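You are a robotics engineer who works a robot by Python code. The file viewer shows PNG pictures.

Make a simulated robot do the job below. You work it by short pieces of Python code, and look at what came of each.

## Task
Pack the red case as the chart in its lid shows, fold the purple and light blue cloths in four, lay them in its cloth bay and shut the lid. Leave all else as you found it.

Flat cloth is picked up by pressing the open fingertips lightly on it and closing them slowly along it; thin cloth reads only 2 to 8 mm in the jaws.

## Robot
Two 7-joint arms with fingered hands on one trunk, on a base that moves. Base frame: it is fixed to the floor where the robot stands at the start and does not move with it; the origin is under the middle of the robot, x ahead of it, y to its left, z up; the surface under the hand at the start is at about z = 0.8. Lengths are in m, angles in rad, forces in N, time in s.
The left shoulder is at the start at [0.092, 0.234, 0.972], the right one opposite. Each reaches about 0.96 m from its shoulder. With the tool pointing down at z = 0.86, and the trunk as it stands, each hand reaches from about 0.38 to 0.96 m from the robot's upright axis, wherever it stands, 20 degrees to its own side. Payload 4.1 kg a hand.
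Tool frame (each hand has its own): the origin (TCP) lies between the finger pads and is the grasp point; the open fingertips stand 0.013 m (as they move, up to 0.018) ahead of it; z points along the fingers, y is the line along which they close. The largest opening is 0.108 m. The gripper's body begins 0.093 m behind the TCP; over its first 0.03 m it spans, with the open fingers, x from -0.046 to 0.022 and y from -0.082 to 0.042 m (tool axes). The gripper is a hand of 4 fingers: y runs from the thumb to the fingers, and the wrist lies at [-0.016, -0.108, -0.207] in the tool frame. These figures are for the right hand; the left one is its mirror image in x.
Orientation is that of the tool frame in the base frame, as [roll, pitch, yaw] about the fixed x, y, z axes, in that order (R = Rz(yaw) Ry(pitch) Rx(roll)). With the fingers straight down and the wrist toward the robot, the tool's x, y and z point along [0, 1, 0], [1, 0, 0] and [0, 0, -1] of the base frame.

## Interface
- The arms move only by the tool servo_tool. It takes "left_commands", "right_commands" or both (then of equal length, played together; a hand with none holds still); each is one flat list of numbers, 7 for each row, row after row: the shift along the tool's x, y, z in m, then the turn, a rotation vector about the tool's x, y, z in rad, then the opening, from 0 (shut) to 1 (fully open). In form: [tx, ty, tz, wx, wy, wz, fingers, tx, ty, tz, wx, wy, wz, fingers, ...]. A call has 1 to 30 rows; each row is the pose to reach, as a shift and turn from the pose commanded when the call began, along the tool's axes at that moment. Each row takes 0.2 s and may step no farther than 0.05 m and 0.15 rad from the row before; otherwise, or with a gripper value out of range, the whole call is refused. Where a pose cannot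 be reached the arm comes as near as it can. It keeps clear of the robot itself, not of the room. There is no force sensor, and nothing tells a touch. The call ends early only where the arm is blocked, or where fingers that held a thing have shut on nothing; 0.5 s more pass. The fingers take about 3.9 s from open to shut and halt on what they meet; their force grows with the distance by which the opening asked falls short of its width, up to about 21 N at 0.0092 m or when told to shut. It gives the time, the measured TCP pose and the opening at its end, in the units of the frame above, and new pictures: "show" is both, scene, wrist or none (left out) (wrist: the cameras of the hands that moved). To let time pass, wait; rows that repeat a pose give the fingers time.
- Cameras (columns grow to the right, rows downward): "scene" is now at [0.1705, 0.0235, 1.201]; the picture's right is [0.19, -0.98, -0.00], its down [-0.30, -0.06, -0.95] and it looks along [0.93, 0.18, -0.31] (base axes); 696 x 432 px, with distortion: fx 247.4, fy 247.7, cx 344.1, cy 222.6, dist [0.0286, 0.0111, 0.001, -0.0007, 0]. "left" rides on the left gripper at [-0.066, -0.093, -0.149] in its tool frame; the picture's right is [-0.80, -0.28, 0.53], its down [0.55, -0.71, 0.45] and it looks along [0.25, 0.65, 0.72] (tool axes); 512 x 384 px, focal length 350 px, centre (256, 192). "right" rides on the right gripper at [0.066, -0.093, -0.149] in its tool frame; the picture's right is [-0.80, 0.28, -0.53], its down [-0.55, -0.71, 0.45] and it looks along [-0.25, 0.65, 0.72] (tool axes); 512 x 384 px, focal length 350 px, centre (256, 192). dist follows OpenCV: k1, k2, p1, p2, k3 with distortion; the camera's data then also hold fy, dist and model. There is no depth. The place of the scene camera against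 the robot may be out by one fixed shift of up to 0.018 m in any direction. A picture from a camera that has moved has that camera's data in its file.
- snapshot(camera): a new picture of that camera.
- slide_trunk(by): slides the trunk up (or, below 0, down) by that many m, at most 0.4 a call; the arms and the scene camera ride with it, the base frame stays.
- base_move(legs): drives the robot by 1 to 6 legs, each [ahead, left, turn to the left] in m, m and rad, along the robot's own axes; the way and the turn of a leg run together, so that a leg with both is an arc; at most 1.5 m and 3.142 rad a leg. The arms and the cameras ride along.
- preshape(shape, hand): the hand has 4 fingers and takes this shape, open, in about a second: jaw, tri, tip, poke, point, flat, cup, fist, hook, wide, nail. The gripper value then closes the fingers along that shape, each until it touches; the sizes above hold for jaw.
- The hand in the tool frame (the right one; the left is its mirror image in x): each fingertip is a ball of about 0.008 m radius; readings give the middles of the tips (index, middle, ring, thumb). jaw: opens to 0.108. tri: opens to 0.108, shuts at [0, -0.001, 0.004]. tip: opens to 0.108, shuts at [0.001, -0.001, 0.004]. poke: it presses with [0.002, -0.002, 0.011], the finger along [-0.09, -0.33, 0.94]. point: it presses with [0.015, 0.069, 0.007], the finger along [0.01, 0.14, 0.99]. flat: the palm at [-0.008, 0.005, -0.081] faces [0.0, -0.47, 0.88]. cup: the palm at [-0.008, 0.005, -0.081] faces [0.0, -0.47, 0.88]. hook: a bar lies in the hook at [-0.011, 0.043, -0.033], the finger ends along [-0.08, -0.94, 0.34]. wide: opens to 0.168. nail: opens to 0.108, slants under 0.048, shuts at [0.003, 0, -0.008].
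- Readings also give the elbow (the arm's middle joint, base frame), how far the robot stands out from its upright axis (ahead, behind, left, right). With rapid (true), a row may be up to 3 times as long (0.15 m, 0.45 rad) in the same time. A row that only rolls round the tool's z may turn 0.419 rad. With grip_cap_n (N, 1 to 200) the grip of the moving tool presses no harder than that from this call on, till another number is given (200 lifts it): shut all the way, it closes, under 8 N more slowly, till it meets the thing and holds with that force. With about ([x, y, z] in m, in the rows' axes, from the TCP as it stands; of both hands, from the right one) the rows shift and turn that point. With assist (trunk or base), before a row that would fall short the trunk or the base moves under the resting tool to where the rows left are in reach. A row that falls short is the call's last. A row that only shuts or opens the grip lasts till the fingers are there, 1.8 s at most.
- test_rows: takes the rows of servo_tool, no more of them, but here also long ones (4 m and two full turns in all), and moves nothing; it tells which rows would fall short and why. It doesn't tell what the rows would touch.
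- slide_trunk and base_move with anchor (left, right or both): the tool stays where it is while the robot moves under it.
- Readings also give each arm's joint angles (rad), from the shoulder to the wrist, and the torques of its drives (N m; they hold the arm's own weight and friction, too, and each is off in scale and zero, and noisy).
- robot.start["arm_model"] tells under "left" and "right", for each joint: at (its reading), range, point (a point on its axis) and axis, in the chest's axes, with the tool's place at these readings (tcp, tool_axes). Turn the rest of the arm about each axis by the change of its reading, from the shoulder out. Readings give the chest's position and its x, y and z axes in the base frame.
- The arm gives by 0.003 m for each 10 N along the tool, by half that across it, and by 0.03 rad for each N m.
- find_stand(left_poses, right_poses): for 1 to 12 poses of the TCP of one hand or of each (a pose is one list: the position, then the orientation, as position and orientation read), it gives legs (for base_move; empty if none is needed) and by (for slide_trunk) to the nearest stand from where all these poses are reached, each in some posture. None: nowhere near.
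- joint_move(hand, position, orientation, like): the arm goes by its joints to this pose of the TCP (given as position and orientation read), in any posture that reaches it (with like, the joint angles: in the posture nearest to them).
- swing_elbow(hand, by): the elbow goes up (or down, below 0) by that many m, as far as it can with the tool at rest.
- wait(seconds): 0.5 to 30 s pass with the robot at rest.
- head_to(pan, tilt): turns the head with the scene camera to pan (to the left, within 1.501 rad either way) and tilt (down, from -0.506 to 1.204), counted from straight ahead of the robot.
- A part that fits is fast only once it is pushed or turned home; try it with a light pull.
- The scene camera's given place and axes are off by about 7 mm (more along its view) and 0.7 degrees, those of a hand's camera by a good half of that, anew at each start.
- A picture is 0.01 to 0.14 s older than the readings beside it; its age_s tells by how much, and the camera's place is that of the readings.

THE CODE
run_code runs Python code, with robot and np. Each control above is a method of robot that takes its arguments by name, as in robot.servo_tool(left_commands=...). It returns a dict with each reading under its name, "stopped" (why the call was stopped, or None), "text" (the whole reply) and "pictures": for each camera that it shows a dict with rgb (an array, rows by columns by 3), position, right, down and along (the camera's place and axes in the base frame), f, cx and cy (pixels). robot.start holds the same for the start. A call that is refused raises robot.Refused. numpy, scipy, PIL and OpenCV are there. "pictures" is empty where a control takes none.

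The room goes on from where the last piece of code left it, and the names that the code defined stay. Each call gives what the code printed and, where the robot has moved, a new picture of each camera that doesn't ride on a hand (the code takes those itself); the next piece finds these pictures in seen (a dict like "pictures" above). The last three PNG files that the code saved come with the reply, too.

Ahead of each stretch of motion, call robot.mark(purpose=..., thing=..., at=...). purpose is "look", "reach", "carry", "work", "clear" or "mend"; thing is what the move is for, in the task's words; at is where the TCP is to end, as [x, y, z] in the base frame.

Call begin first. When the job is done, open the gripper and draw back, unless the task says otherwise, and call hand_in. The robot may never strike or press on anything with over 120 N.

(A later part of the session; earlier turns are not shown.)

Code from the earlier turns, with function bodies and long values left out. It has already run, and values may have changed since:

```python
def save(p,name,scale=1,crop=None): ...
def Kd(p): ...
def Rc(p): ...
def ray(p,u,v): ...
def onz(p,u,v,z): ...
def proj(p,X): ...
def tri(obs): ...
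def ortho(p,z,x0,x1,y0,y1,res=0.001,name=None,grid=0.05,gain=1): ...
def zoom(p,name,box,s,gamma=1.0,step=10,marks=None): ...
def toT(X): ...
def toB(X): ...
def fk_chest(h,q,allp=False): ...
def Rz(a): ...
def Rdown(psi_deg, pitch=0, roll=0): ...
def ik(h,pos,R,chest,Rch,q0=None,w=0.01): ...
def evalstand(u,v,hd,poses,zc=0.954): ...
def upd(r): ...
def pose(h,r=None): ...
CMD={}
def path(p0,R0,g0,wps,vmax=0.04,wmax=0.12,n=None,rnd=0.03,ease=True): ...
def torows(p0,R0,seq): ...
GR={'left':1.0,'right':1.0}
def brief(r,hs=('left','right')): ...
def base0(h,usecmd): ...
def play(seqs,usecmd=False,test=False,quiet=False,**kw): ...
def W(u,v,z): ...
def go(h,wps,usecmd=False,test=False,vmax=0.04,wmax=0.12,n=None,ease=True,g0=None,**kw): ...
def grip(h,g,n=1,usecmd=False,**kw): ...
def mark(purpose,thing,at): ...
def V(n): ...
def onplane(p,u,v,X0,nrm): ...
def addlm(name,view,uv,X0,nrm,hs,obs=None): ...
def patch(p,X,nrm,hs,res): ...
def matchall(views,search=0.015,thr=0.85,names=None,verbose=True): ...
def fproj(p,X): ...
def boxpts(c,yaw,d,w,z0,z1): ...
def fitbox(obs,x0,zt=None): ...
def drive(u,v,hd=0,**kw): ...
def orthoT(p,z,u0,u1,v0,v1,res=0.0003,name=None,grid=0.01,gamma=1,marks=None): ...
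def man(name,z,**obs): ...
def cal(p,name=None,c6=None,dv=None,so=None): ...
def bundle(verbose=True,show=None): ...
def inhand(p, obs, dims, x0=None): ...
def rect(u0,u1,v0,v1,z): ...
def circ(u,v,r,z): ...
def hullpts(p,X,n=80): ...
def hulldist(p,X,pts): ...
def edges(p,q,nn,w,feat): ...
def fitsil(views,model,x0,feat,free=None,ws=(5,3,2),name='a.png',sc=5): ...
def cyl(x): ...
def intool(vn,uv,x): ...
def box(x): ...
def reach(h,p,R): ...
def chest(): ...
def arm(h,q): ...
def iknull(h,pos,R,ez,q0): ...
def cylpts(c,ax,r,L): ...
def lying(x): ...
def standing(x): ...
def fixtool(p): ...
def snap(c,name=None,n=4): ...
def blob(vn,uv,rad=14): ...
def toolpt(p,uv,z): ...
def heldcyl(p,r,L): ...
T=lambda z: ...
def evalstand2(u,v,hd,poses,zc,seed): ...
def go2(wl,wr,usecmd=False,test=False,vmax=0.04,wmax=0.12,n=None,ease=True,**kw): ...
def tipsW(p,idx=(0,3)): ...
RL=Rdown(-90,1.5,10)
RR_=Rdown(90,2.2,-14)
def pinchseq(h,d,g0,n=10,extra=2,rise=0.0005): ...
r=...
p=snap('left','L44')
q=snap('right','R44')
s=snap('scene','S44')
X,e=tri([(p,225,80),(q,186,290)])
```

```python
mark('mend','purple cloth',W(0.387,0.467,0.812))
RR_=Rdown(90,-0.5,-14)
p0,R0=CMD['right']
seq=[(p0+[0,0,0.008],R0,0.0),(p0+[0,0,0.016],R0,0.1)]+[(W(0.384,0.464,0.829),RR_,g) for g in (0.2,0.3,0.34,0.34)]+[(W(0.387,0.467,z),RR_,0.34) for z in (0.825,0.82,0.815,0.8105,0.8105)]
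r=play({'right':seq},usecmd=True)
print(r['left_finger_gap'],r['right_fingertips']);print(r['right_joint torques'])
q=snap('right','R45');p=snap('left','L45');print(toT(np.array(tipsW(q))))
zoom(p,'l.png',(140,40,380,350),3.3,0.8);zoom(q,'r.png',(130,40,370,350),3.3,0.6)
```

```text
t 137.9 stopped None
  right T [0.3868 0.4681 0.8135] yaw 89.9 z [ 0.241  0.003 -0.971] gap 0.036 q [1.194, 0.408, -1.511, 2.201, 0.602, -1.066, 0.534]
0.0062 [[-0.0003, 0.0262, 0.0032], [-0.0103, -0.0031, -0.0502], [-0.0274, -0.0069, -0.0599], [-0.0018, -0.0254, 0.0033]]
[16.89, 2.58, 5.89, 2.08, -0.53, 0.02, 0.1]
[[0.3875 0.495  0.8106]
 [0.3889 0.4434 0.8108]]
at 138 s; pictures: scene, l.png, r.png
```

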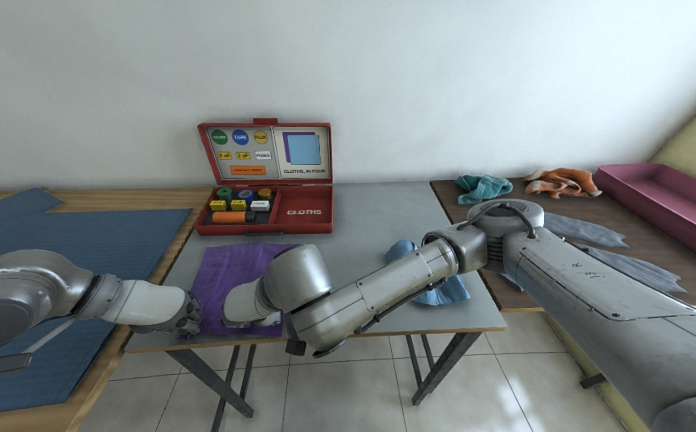

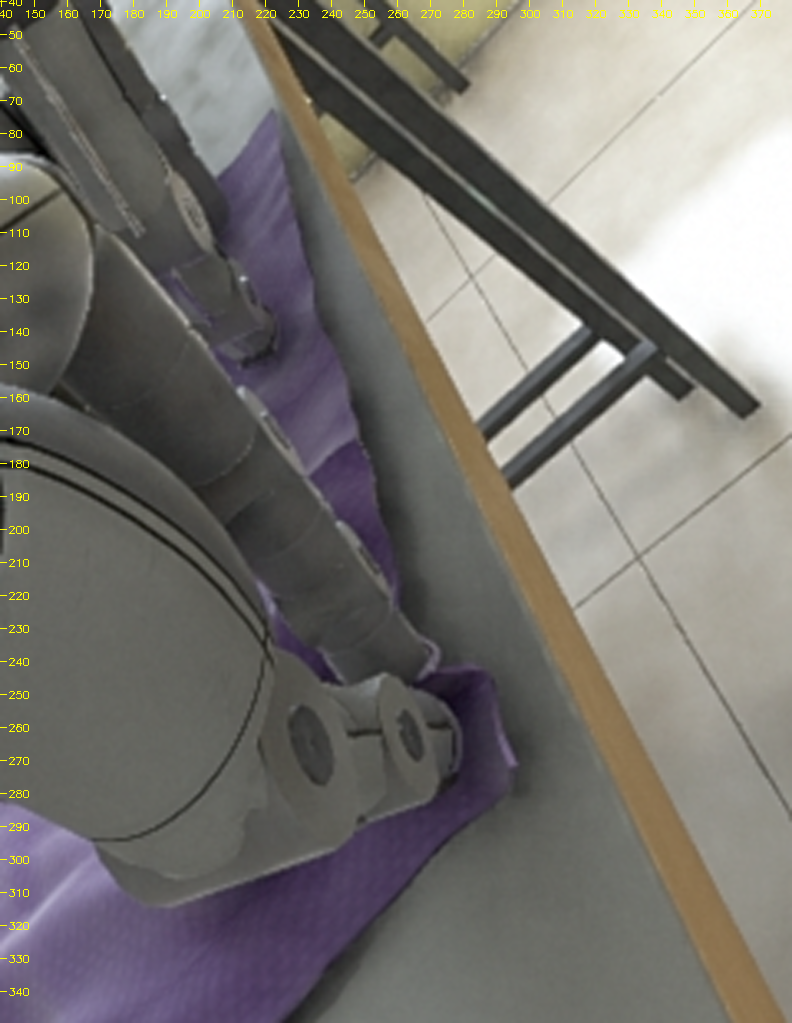

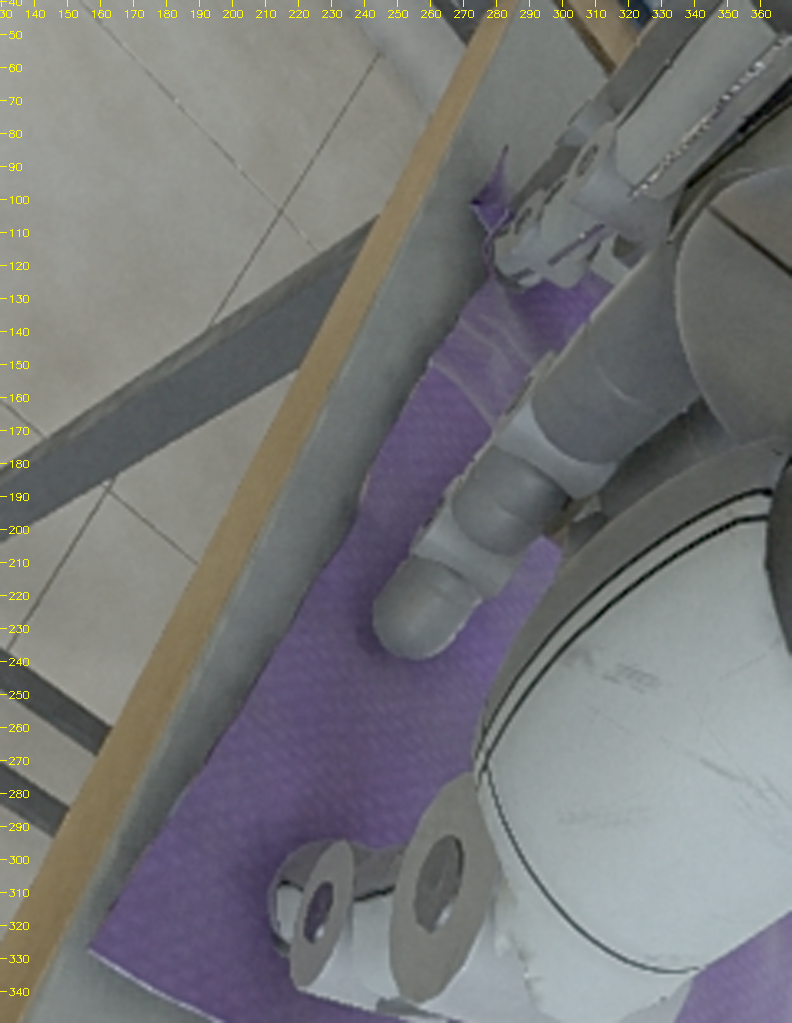

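```python
r=play({'right':pinchseq('right',toB([0,0.005,0]),0.34)},usecmd=True,grip_cap_n=20)
print(r['left_finger_gap'],r['right_fingertips']);print(r['right_joint torques'])
p=snap('left','L46');q=snap('right','R46')
zoom(p,'l.png',(140,40,380,350),3.3,0.8);zoom(q,'r.png',(130,40,370,350),3.3,0.6)
```

```text
t 141.3 stopped None
  right T [0.3862 0.4727 0.8129] yaw 89.9 z [ 0.237 -0.002 -0.972] gap 0.0062 q [1.199, 0.393, -1.511, 2.189, 0.611, -1.072, 0.536]
0.0062 [[0.0038, 0.0035, 0.0016], [-0.0103, -0.0016, -0.0625], [-0.0268, -0.0036, -0.0713], [0.0019, -0.0061, 0.0014]]
[18.05, 1.79, 6.6, 2.24, -1.02, 0.07, 0.11]
at 141 s; pictures: scene, l.png, r.png
```

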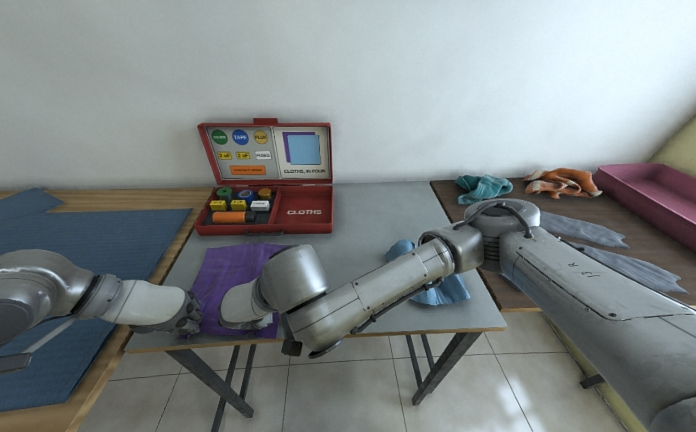

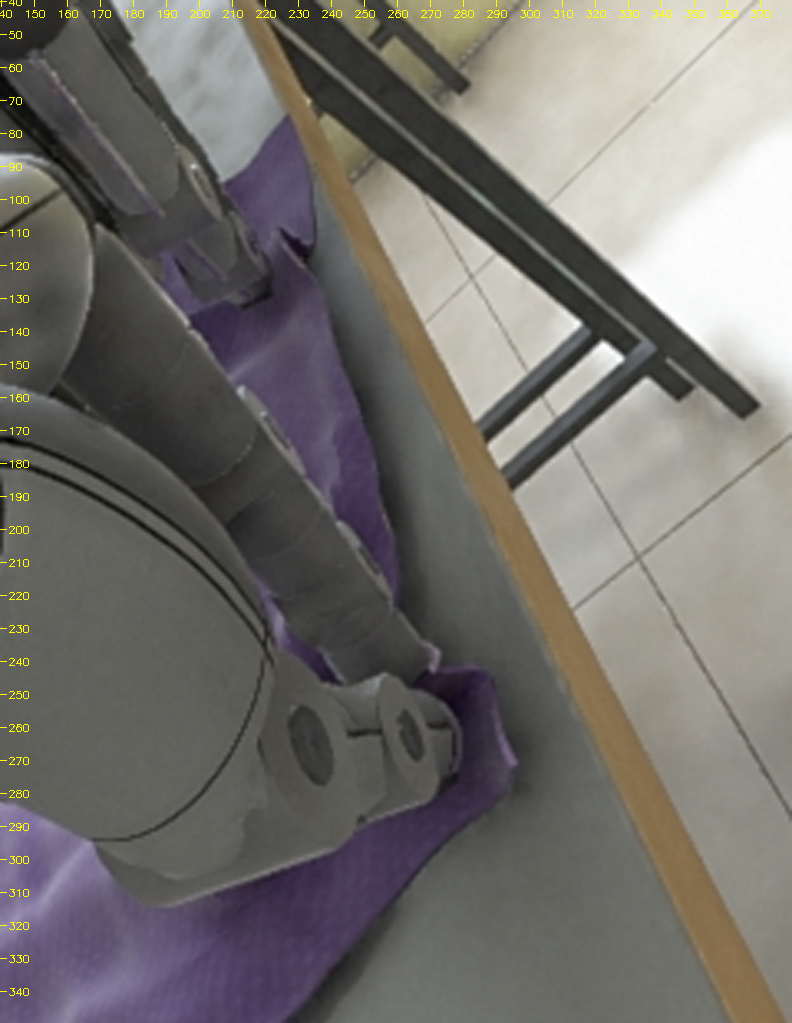

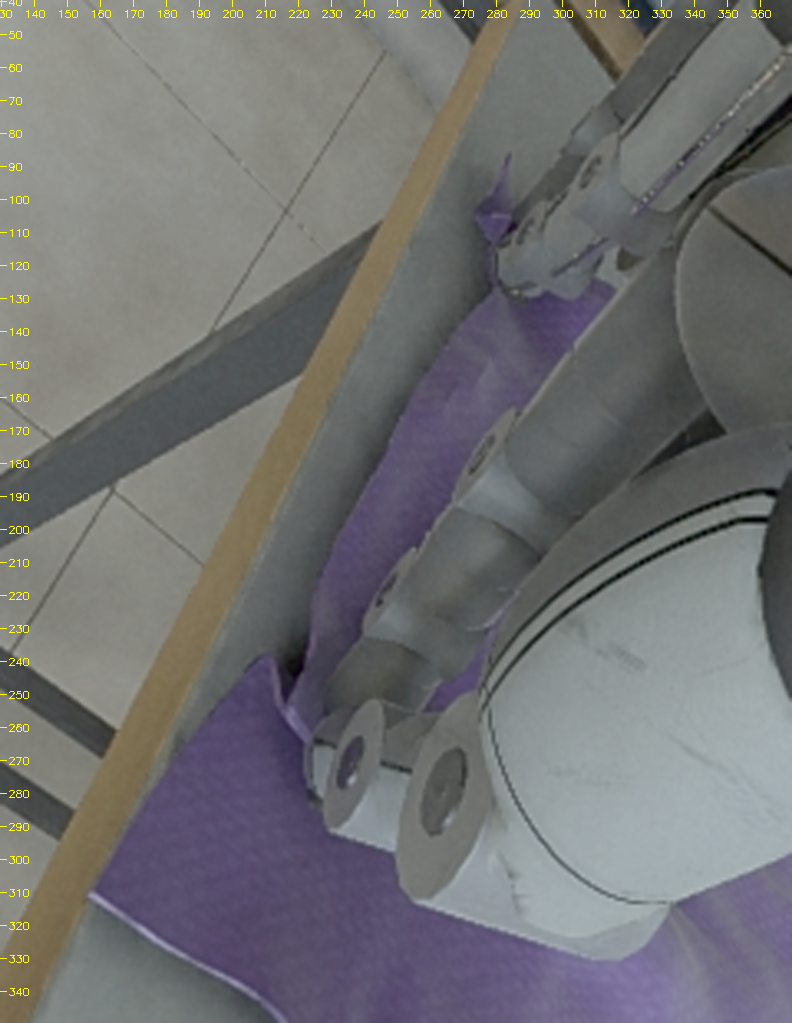

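```python
mark('work','purple cloth',W(0.595,0.6025,0.826))
def arcw(v,u0,yaw,r0,r1,sg):
    return [(W(u0+0.006,v,0.835),Rdown(yaw,0,sg*r0),0.0),(W(0.42,v,0.872),Rdown(yaw,0,sg*(r0-6)),0.0),(W(0.485,v,0.89),Rdown(yaw,0,sg*(r0+r1)/2),0.0),(W(0.535,v,0.878),Rdown(yaw,0,sg*(r1+6)),0.0),(W(0.565,v,0.855),Rdown(yaw,0,sg*r1),0.0)]
wl=arcw(0.6025,0.384,-90,10,-24,1);wr=arcw(0.4727,0.386,90,14,-24,-1)
go2(wl,wr,usecmd=True,test=True,vmax=0.02)
r=go2(wl,wr,usecmd=True,vmax=0.02)
p=snap('left','L47');q=snap('right','R47');s=snap('scene','S47')
zoom(p,'l.png',(0,0,512,384),2,0.8,step=50);zoom(q,'r.png',(0,0,512,384),2,0.7,step=50);zoom(s,'s.png',(140,200,340,350),5,0.8)
```

```text
13 rows: every row is in reach
left fingertips at the last pose, as now bent (base frame): [[0.76, 0.305, 0.853], [0.797, 0.298, 0.909], [0.815, 0.292, 0.908], [0.767, 0.318, 0.853]]
right fingertips at the last pose, as now bent (base frame): [[0.71, 0.197, 0.854], [0.742, 0.176, 0.908], [0.758, 0.166, 0.908], [0.707, 0.188, 0.854]]
time_s: 143.1
left_position: [0.6452, 0.3659, 0.875]
left_orientation: [-3.135, -0.037, -0.438]
left_finger_gap: 0.005
left_shape: tip
left_fingertips: [[-0.0022, 0.0067, 0.0027], [0.0091, -0.0015, -0.0642], [0.0273, -0.0044, -0.0713], [-0.0011, -0.0082, 0.0025]]
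left_joint angles: [1.456, 1.609, -1.658, 2.285, 2.121, -0.71, -0.97]
left_joint torques: [14.0, 4.47, 9.55, 0.57, -0.6, 0.42, 0.1]
left_elbow: [0.55, 0.731, 1.237]
right_position: [0.5915, 0.2477, 0.8747]
right_orientation: [3.138, 0.089, 2.708]
right_finger_gap: 0.0
right_shape: tip
right_fingertips: [[0.0021, 0.0047, 0.0055], [-0.0102, -0.0042, -0.0569], [-0.0269, -0.0065, -0.0651], [0.0005, -0.0072, 0.0028]]
right_joint angles: [1.363, 0.476, -1.381, 2.1, 1.051, -0.934, 0.398]
right_joint torques: [22.0, 3.11, 9.6, 0.83, -1.18, 0.74, 0.08]
right_elbow: [0.408, -0.168, 1.086]
left joints allow a turn about the tool's z of: [2.967, -0.349]
right joints allow a turn about the tool's z of: [2.443, -3.491]
trunk travel left (down, up): [-0.635, 0.305]
robot x, y, heading: [0.1047, 0.2934, -0.435]
stands out: [0.54, 0.29, 0.67, 0.36]
chest position: [0.1104, 0.2921, 1.1283]
chest axes: [[0.9083, -0.4184, -0.0032], [0.4184, 0.9083, -0.0018], [0.0037, 0.0003, 1.0]]
head pan, tilt: [-0.049, 0.749]
stopped in row 5 (right hand): the held thing left the tool; the commanded pose is now the measured one
t 143.1 stopped stopped in row 5 (right hand): the held thing left the tool; the commanded pose is now the measured one
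  left T [0.4322 0.6028 0.875 ] yaw -90.3 z [ 0.037  0.006 -0.999] gap 0.005 q [1.456, 1.609, -1.658, 2.285, 2.121, -0.71, -0.97]
  right T [0.4331 0.473  0.8747] yaw 90.0 z [ 0.089  0.004 -0.996] gap 0.0 q [1.363, 0.476, -1.381, 2.1, 1.051, -0.934, 0.398]
at 143 s; pictures: scene, l.png, r.png, s.png
```

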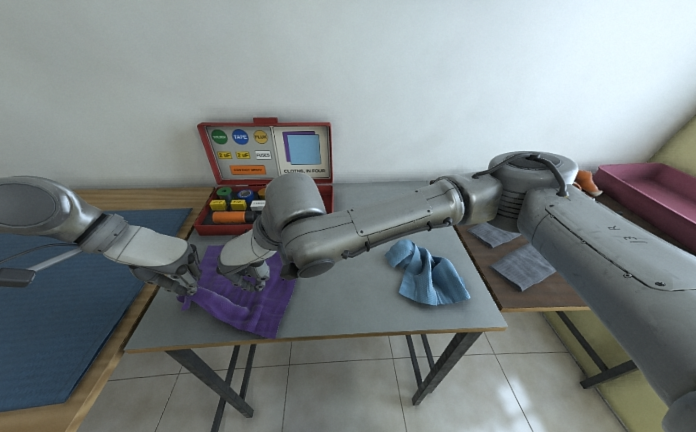

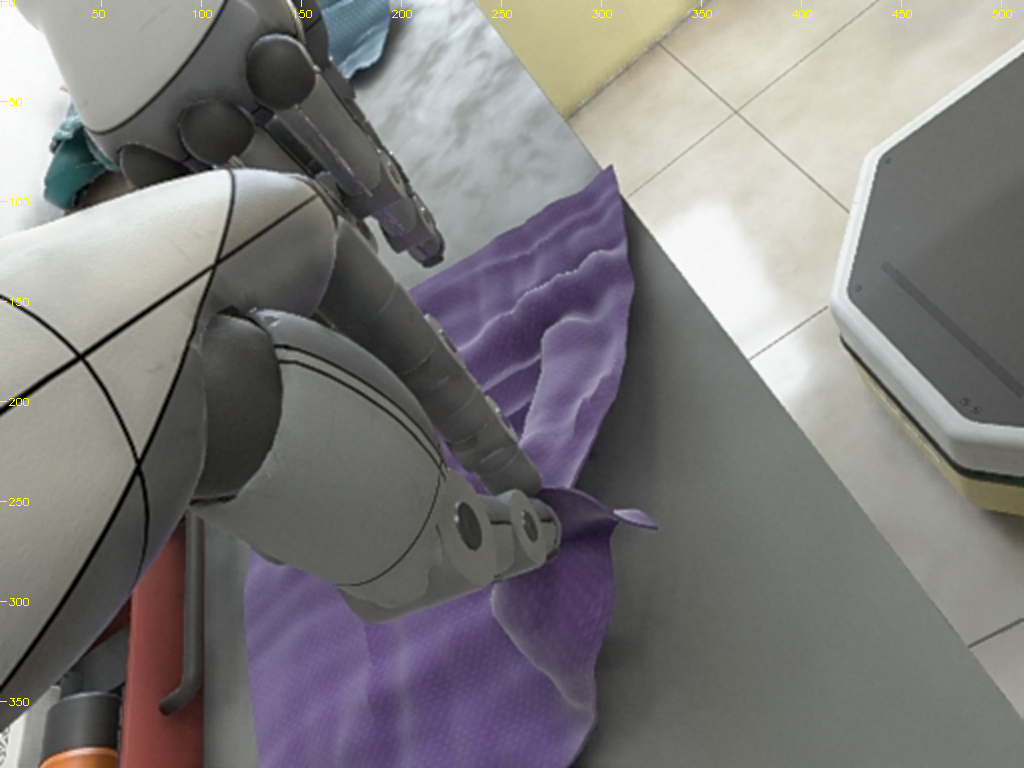

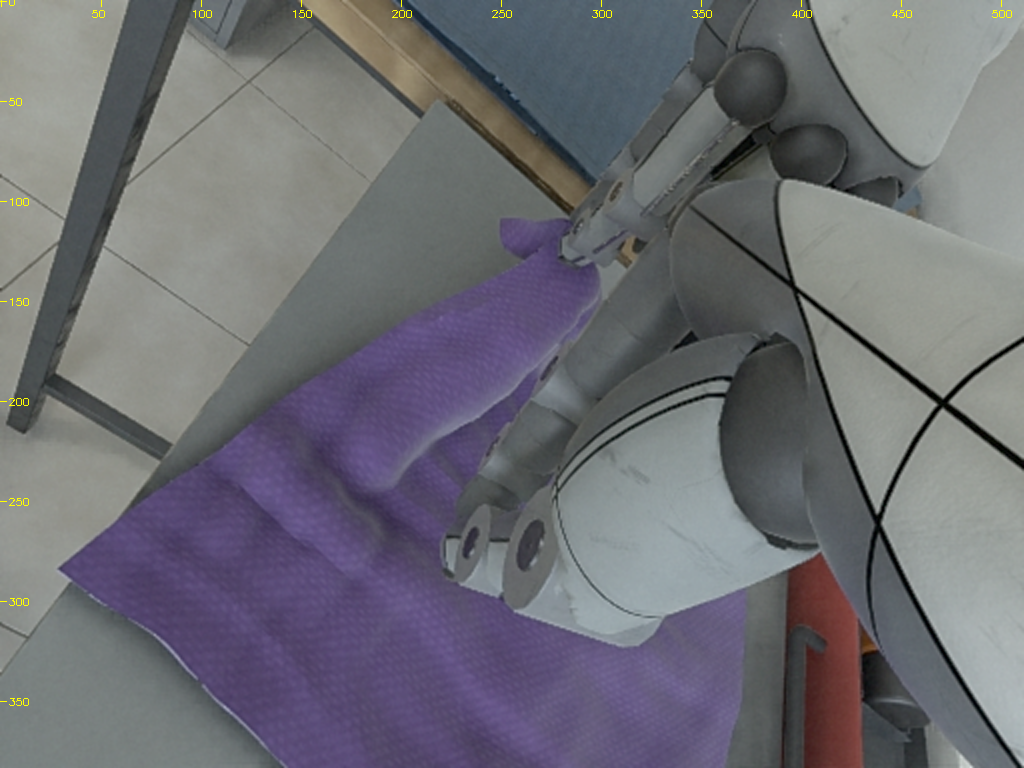

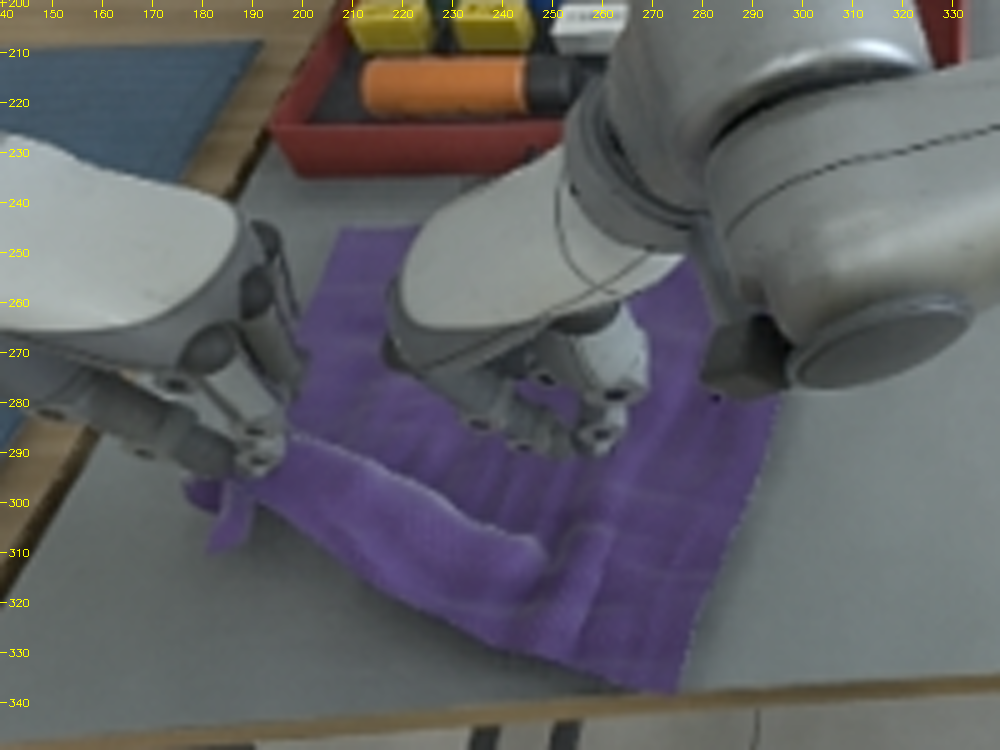

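```python
for a,b in [((305.5,82.5),(29,284.5)),((329,263),(250,109))]:
    X,e=tri([(p,*a),(q,*b)]);print(toT(X),e)
orthoT(q,0.804,0.33,0.63,0.38,0.68,0.0003,'o.png',gamma=0.6)
zoom(p,'l.png',(200,200,360,340),6,0.7)
```

```text
[0.3565 0.4331 0.8072] [array([ 0.7, -0.6]), array([1.6, 0.8])]
[0.4062 0.616  0.844 ] [array([ 1.2, -0.6]), array([0.8, 0.5])]
at 143 s; pictures: o.png, l.png
```

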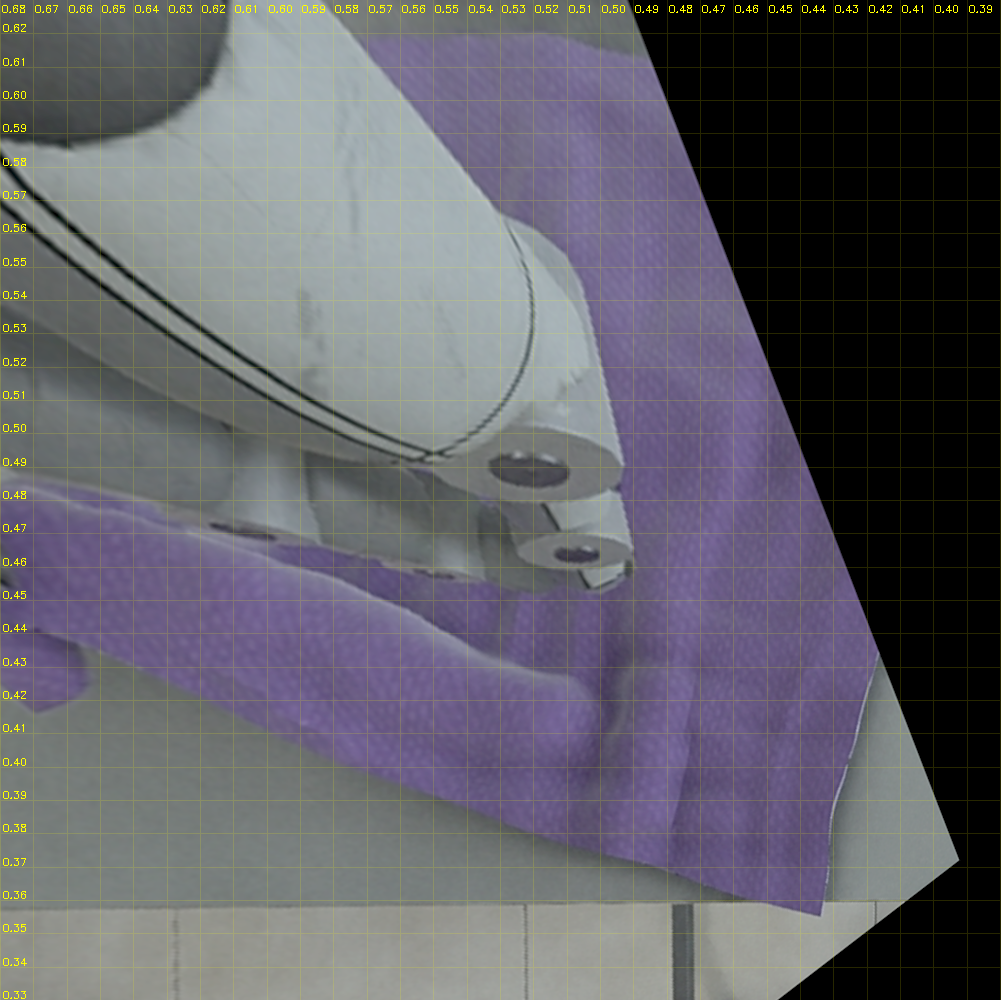

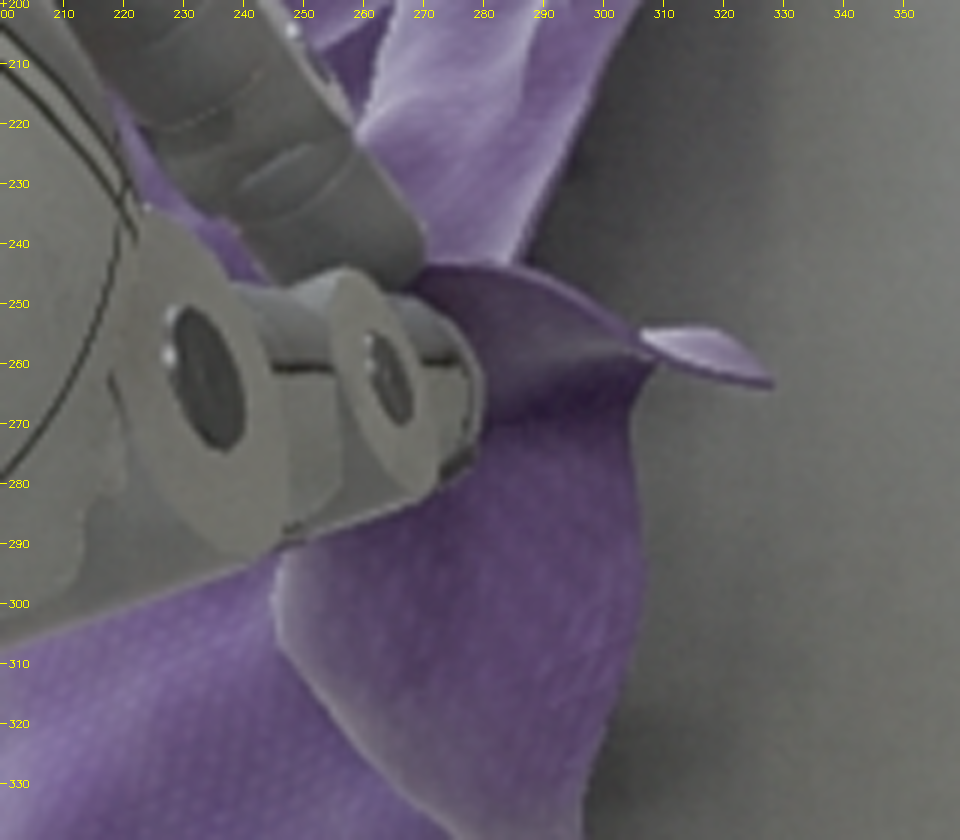

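```python
mark('mend','purple cloth',W(0.389,0.468,0.812))
RR_=Rdown(80,-0.8,0)
r=go('right',[(W(0.40,0.445,0.865),RR_,0.3)])
r=upd(robot.preshape(shape='tri',hand='right'));GR['right']=1.0;CMD.pop('right',None)
p0,R0=pose('right');pl,Rl=pose('left')
r=play({'right':path(p0,R0,0.43,[(W(0.389,0.468,0.832),RR_,0.43)],n=10),'left':path(pl,Rl,0.0,[(W(0.412,0.60,0.85),Rdown(-90,0,4),0.0)],n=10)})
print(r['left_finger_gap'],r['right_fingertips'])
q=snap('right','R48');p=snap('left','L48');print(toT(np.array(tipsW(q,(0,1,3)))))
orthoT(q,0.804,0.33,0.50,0.38,0.68,0.0003,'o.png',gamma=0.6);zoom(p,'l.png',(140,40,380,350),3.3,0.8)
```

```text
t 144.4 stopped None
  right T [0.4005 0.4445 0.8647] yaw 80.1 z [-0.002 -0.01  -1.   ] gap 0.0291 q [1.279, 0.517, -1.374, 2.229, 0.934, -1.038, 0.653]
t 147.8 stopped None
  right T [0.3889 0.4679 0.8321] yaw 79.9 z [-0.005 -0.017 -1.   ] gap 0.0474 q [1.234, 0.431, -1.421, 2.171, 0.846, -1.049, 0.679]
  left T [0.4124 0.6004 0.8507] yaw -90.3 z [ 0.066  0.001 -0.998] gap 0.0053 q [1.4, 1.632, -1.696, 2.36, 2.002, -0.611, -0.939]
0.0053 [[0.009, 0.031, 0.0039], [-0.0103, 0.032, 0.0041], [-0.0271, -0.0078, -0.0588], [-0.0028, -0.0319, 0.0032]]
[[0.3852 0.5005 0.8276]
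 [0.4043 0.4981 0.8273]
 [0.3858 0.4365 0.8294]]
at 148 s; pictures: scene, o.png, l.png
```

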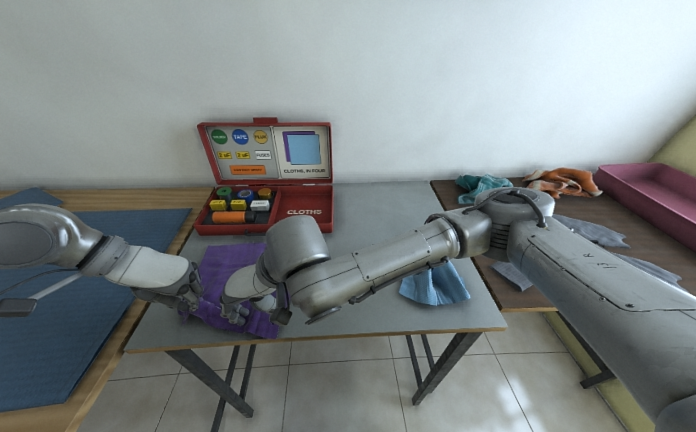

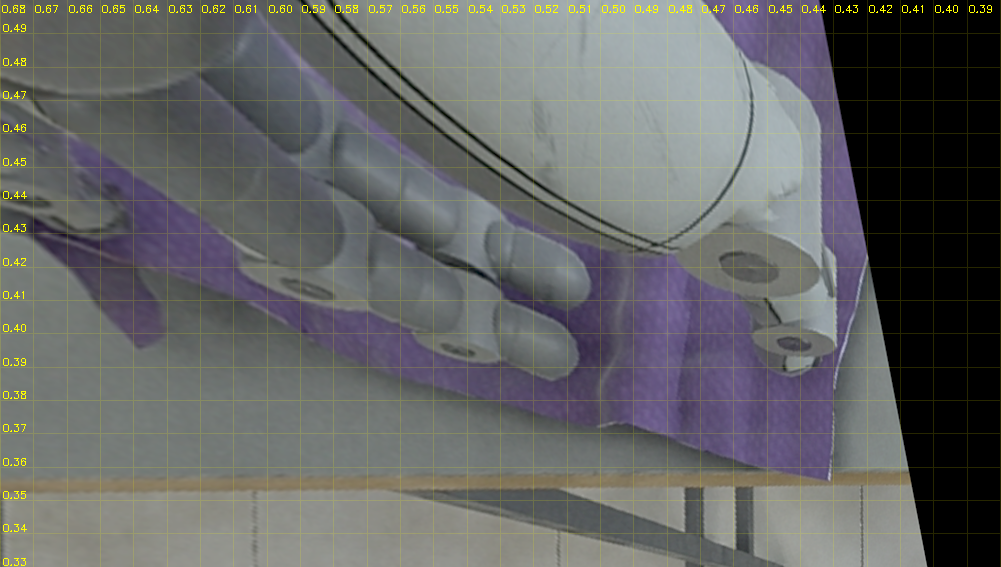

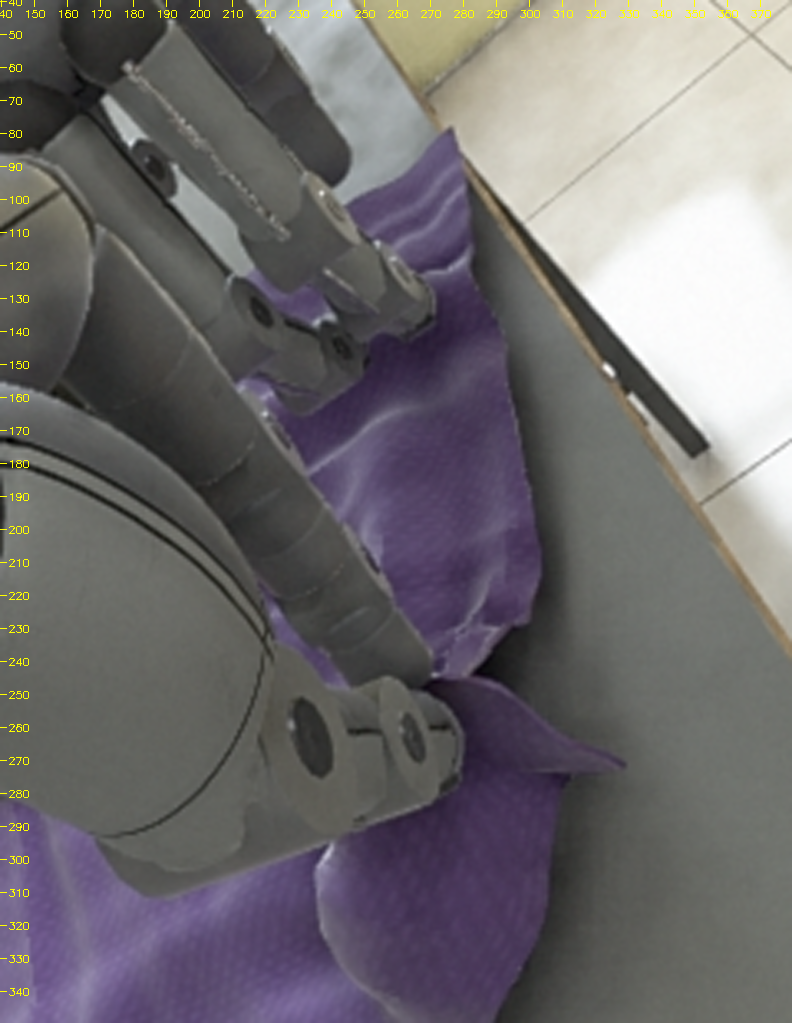

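```python
RR_=Rdown(80,0.0,0)
r=go('right',[(W(0.3885,0.471,0.8112),RR_,0.43)],vmax=0.008,usecmd=True);print(r['right_joint torques'])
r=play({'right':pinchseq('right',toB([0.002,0.012,0]),0.43,n=12,rise=0)},usecmd=True,grip_cap_n=20)
print(r['left_finger_gap'],r['right_fingertips']);print(r['right_joint torques'])
p=snap('left','L49');q=snap('right','R49')
zoom(p,'l.png',(140,40,380,350),3.3,0.8);zoom(q,'r.png',(130,40,370,350),3.3,0.6)
```

```text
t 149.3 stopped None
  right T [0.3884 0.4713 0.8133] yaw 80.0 z [ 0.003 -0.002 -1.   ] gap 0.0474 q [1.192, 0.417, -1.445, 2.147, 0.787, -1.026, 0.67]
[18.17, 2.74, 6.43, 1.95, -0.66, 0.09, 0.06]
t 152.6 stopped None
  right T [0.3902 0.4835 0.8135] yaw 79.9 z [ 0.  0. -1.] gap 0.0053 q [1.201, 0.387, -1.442, 2.115, 0.796, -1.025, 0.668]
0.0053 [[0.0103, 0.0125, 0.0041], [-0.0101, 0.005, 0.0003], [-0.0271, -0.005, -0.0716], [0.0021, -0.0007, -0.0002]]
[17.85, 1.36, 5.73, 1.65, -0.59, 0.17, 0.06]
at 153 s; pictures: scene, l.png, r.png
```

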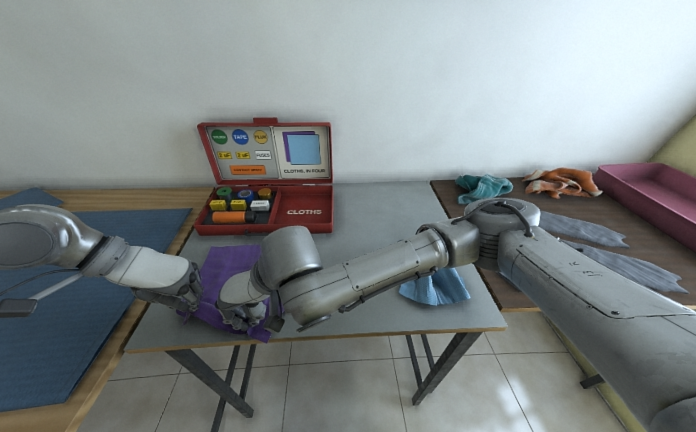

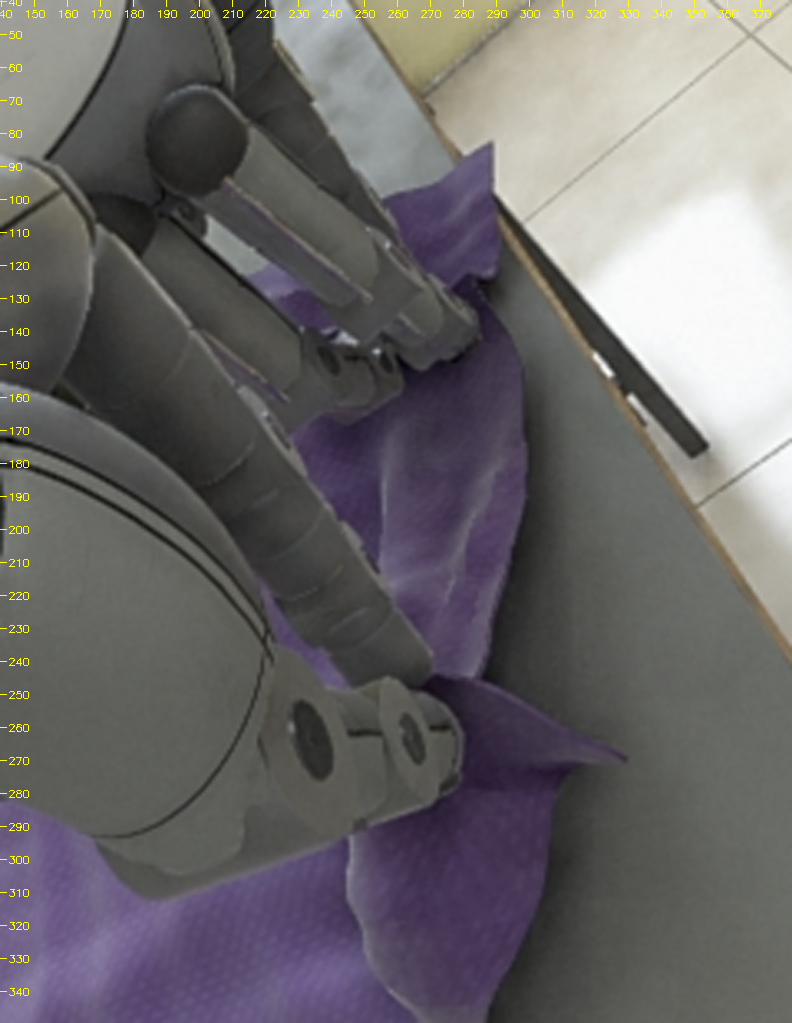

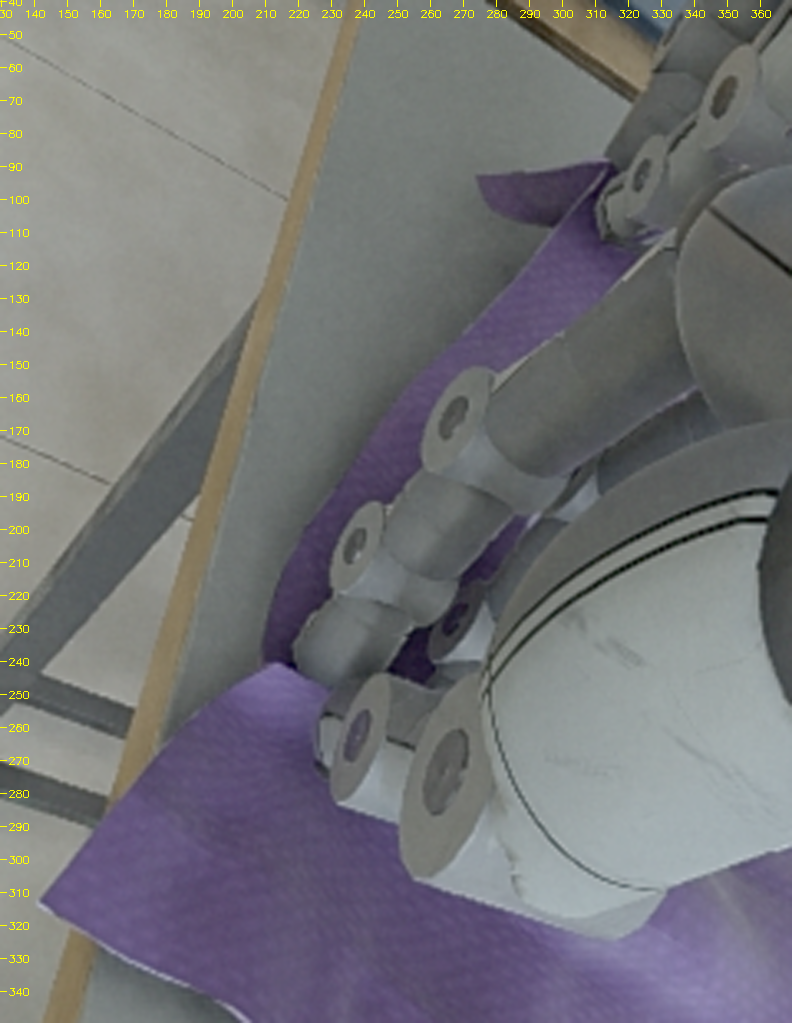

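```python
mark('work','purple cloth',W(0.59,0.48,0.826))
r=go('right',[(W(0.394,0.4835,0.825),None,0.0,0.005),(W(0.415,0.482,0.85),Rdown(84,0,0),0.0,0.01)],usecmd=True)
print(r['left_finger_gap'],r['right_fingertips'])
p=snap('left','L50');q=snap('right','R50')
zoom(p,'l.png',(140,40,380,350),3.3,0.8);zoom(q,'r.png',(100,40,370,380),3,0.6)
```

```text
t 154.9 stopped None
  right T [0.4151 0.4824 0.8498] yaw 83.8 z [-0.003 -0.006 -1.   ] gap 0.0 q [1.299, 0.424, -1.386, 2.086, 0.99, -0.979, 0.539]
0.0056 [[0.0103, 0.0123, 0.0055], [-0.0098, 0.0041, 0.0028], [-0.0271, -0.005, -0.0716], [0.0033, 0.0016, 0.0008]]
at 155 s; pictures: scene, l.png, r.png
```

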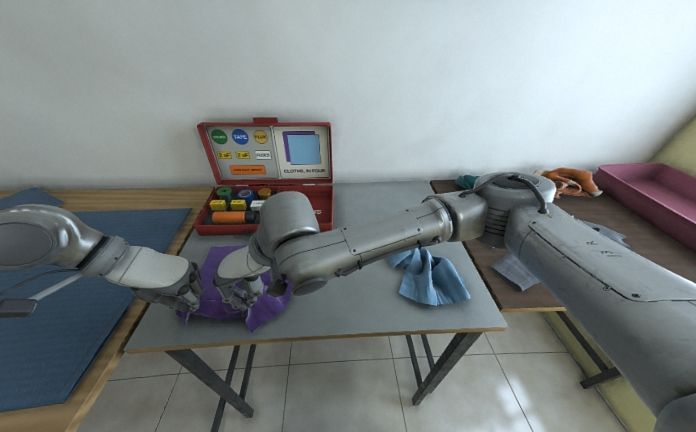

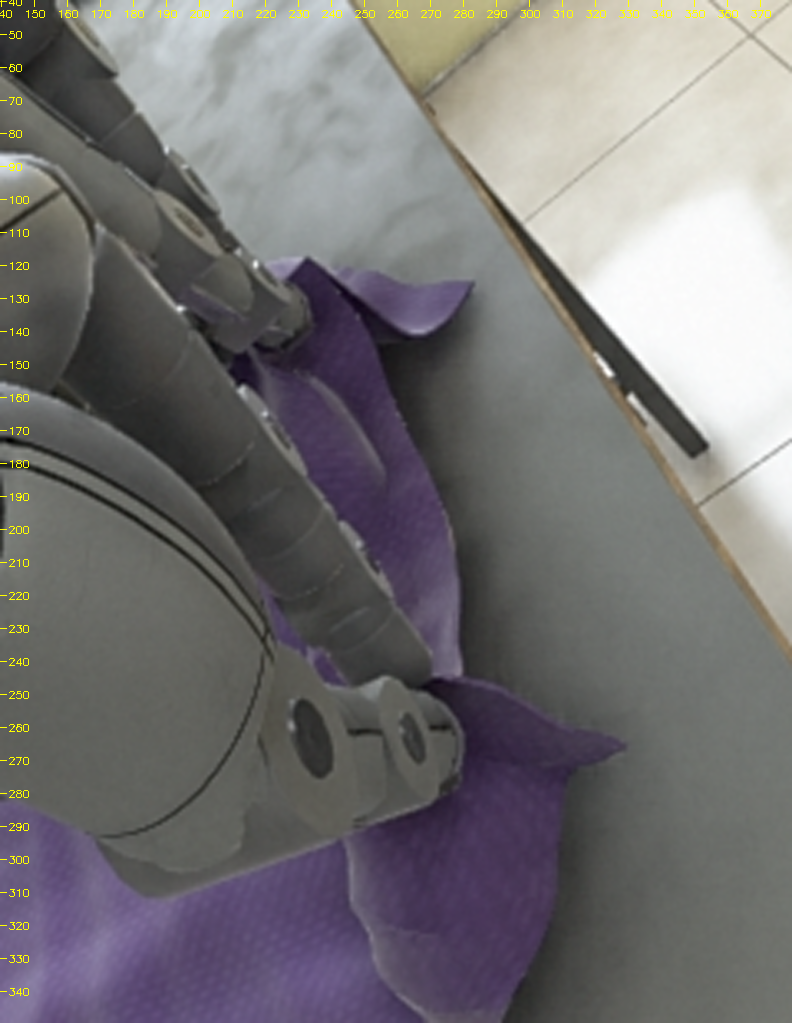

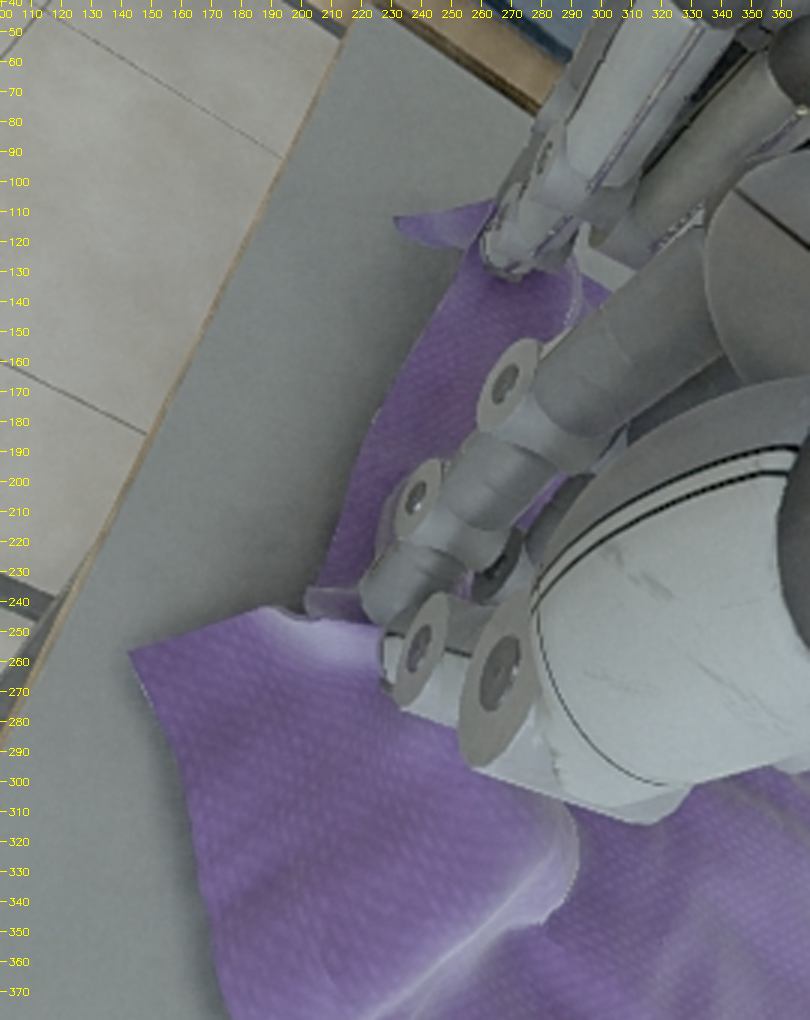

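```python
def arcw2(v,yaw,sg,du=0):
    return [(W(0.445+du,v,0.878),Rdown(yaw,0,sg*-3),0.0),(W(0.495+du,v,0.888),Rdown(yaw,0,sg*-14),0.0),(W(0.54+du,v,0.875),Rdown(yaw,0,sg*-25),0.0),(W(0.565+du,v,0.858),Rdown(yaw,0,sg*-32),0.0)]
wl=arcw2(0.598,-90,1);wr=arcw2(0.482,86,-1,-0.005)
go2(wl,wr,usecmd=True,test=True,vmax=0.015,wmax=0.06)
r=go2(wl,wr,usecmd=True,vmax=0.015,wmax=0.06)
p=snap('left','L51');q=snap('right','R51');s=snap('scene','S51')
zoom(p,'l.png',(0,0,512,384),2,0.8,step=50);zoom(q,'r.png',(0,0,512,384),2,0.7,step=50);zoom(s,'s.png',(140,200,340,350),5,0.8)
```

```text
14 rows: every row is in reach
left fingertips at the last pose, as now bent (base frame): [[0.757, 0.301, 0.857], [0.801, 0.29, 0.907], [0.82, 0.284, 0.904], [0.765, 0.314, 0.857]]
right fingertips at the last pose, as now bent (base frame): [[0.706, 0.218, 0.859], [0.719, 0.202, 0.851], [0.761, 0.169, 0.903], [0.709, 0.205, 0.858]]
t 158.2 stopped None
  left T [0.5655 0.5976 0.858 ] yaw -90.1 z [-0.533 -0.002 -0.846] gap 0.0062 q [1.386, 0.993, -1.532, 1.197, 2.553, -1.504, -1.07]
  right T [0.5599 0.4818 0.8576] yaw 86.0 z [-0.53   0.032 -0.847] gap 0.0 q [1.346, 0.213, -1.068, 1.075, 1.993, -1.253, -0.353]
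at 158 s; pictures: scene, l.png, r.png, s.png
```

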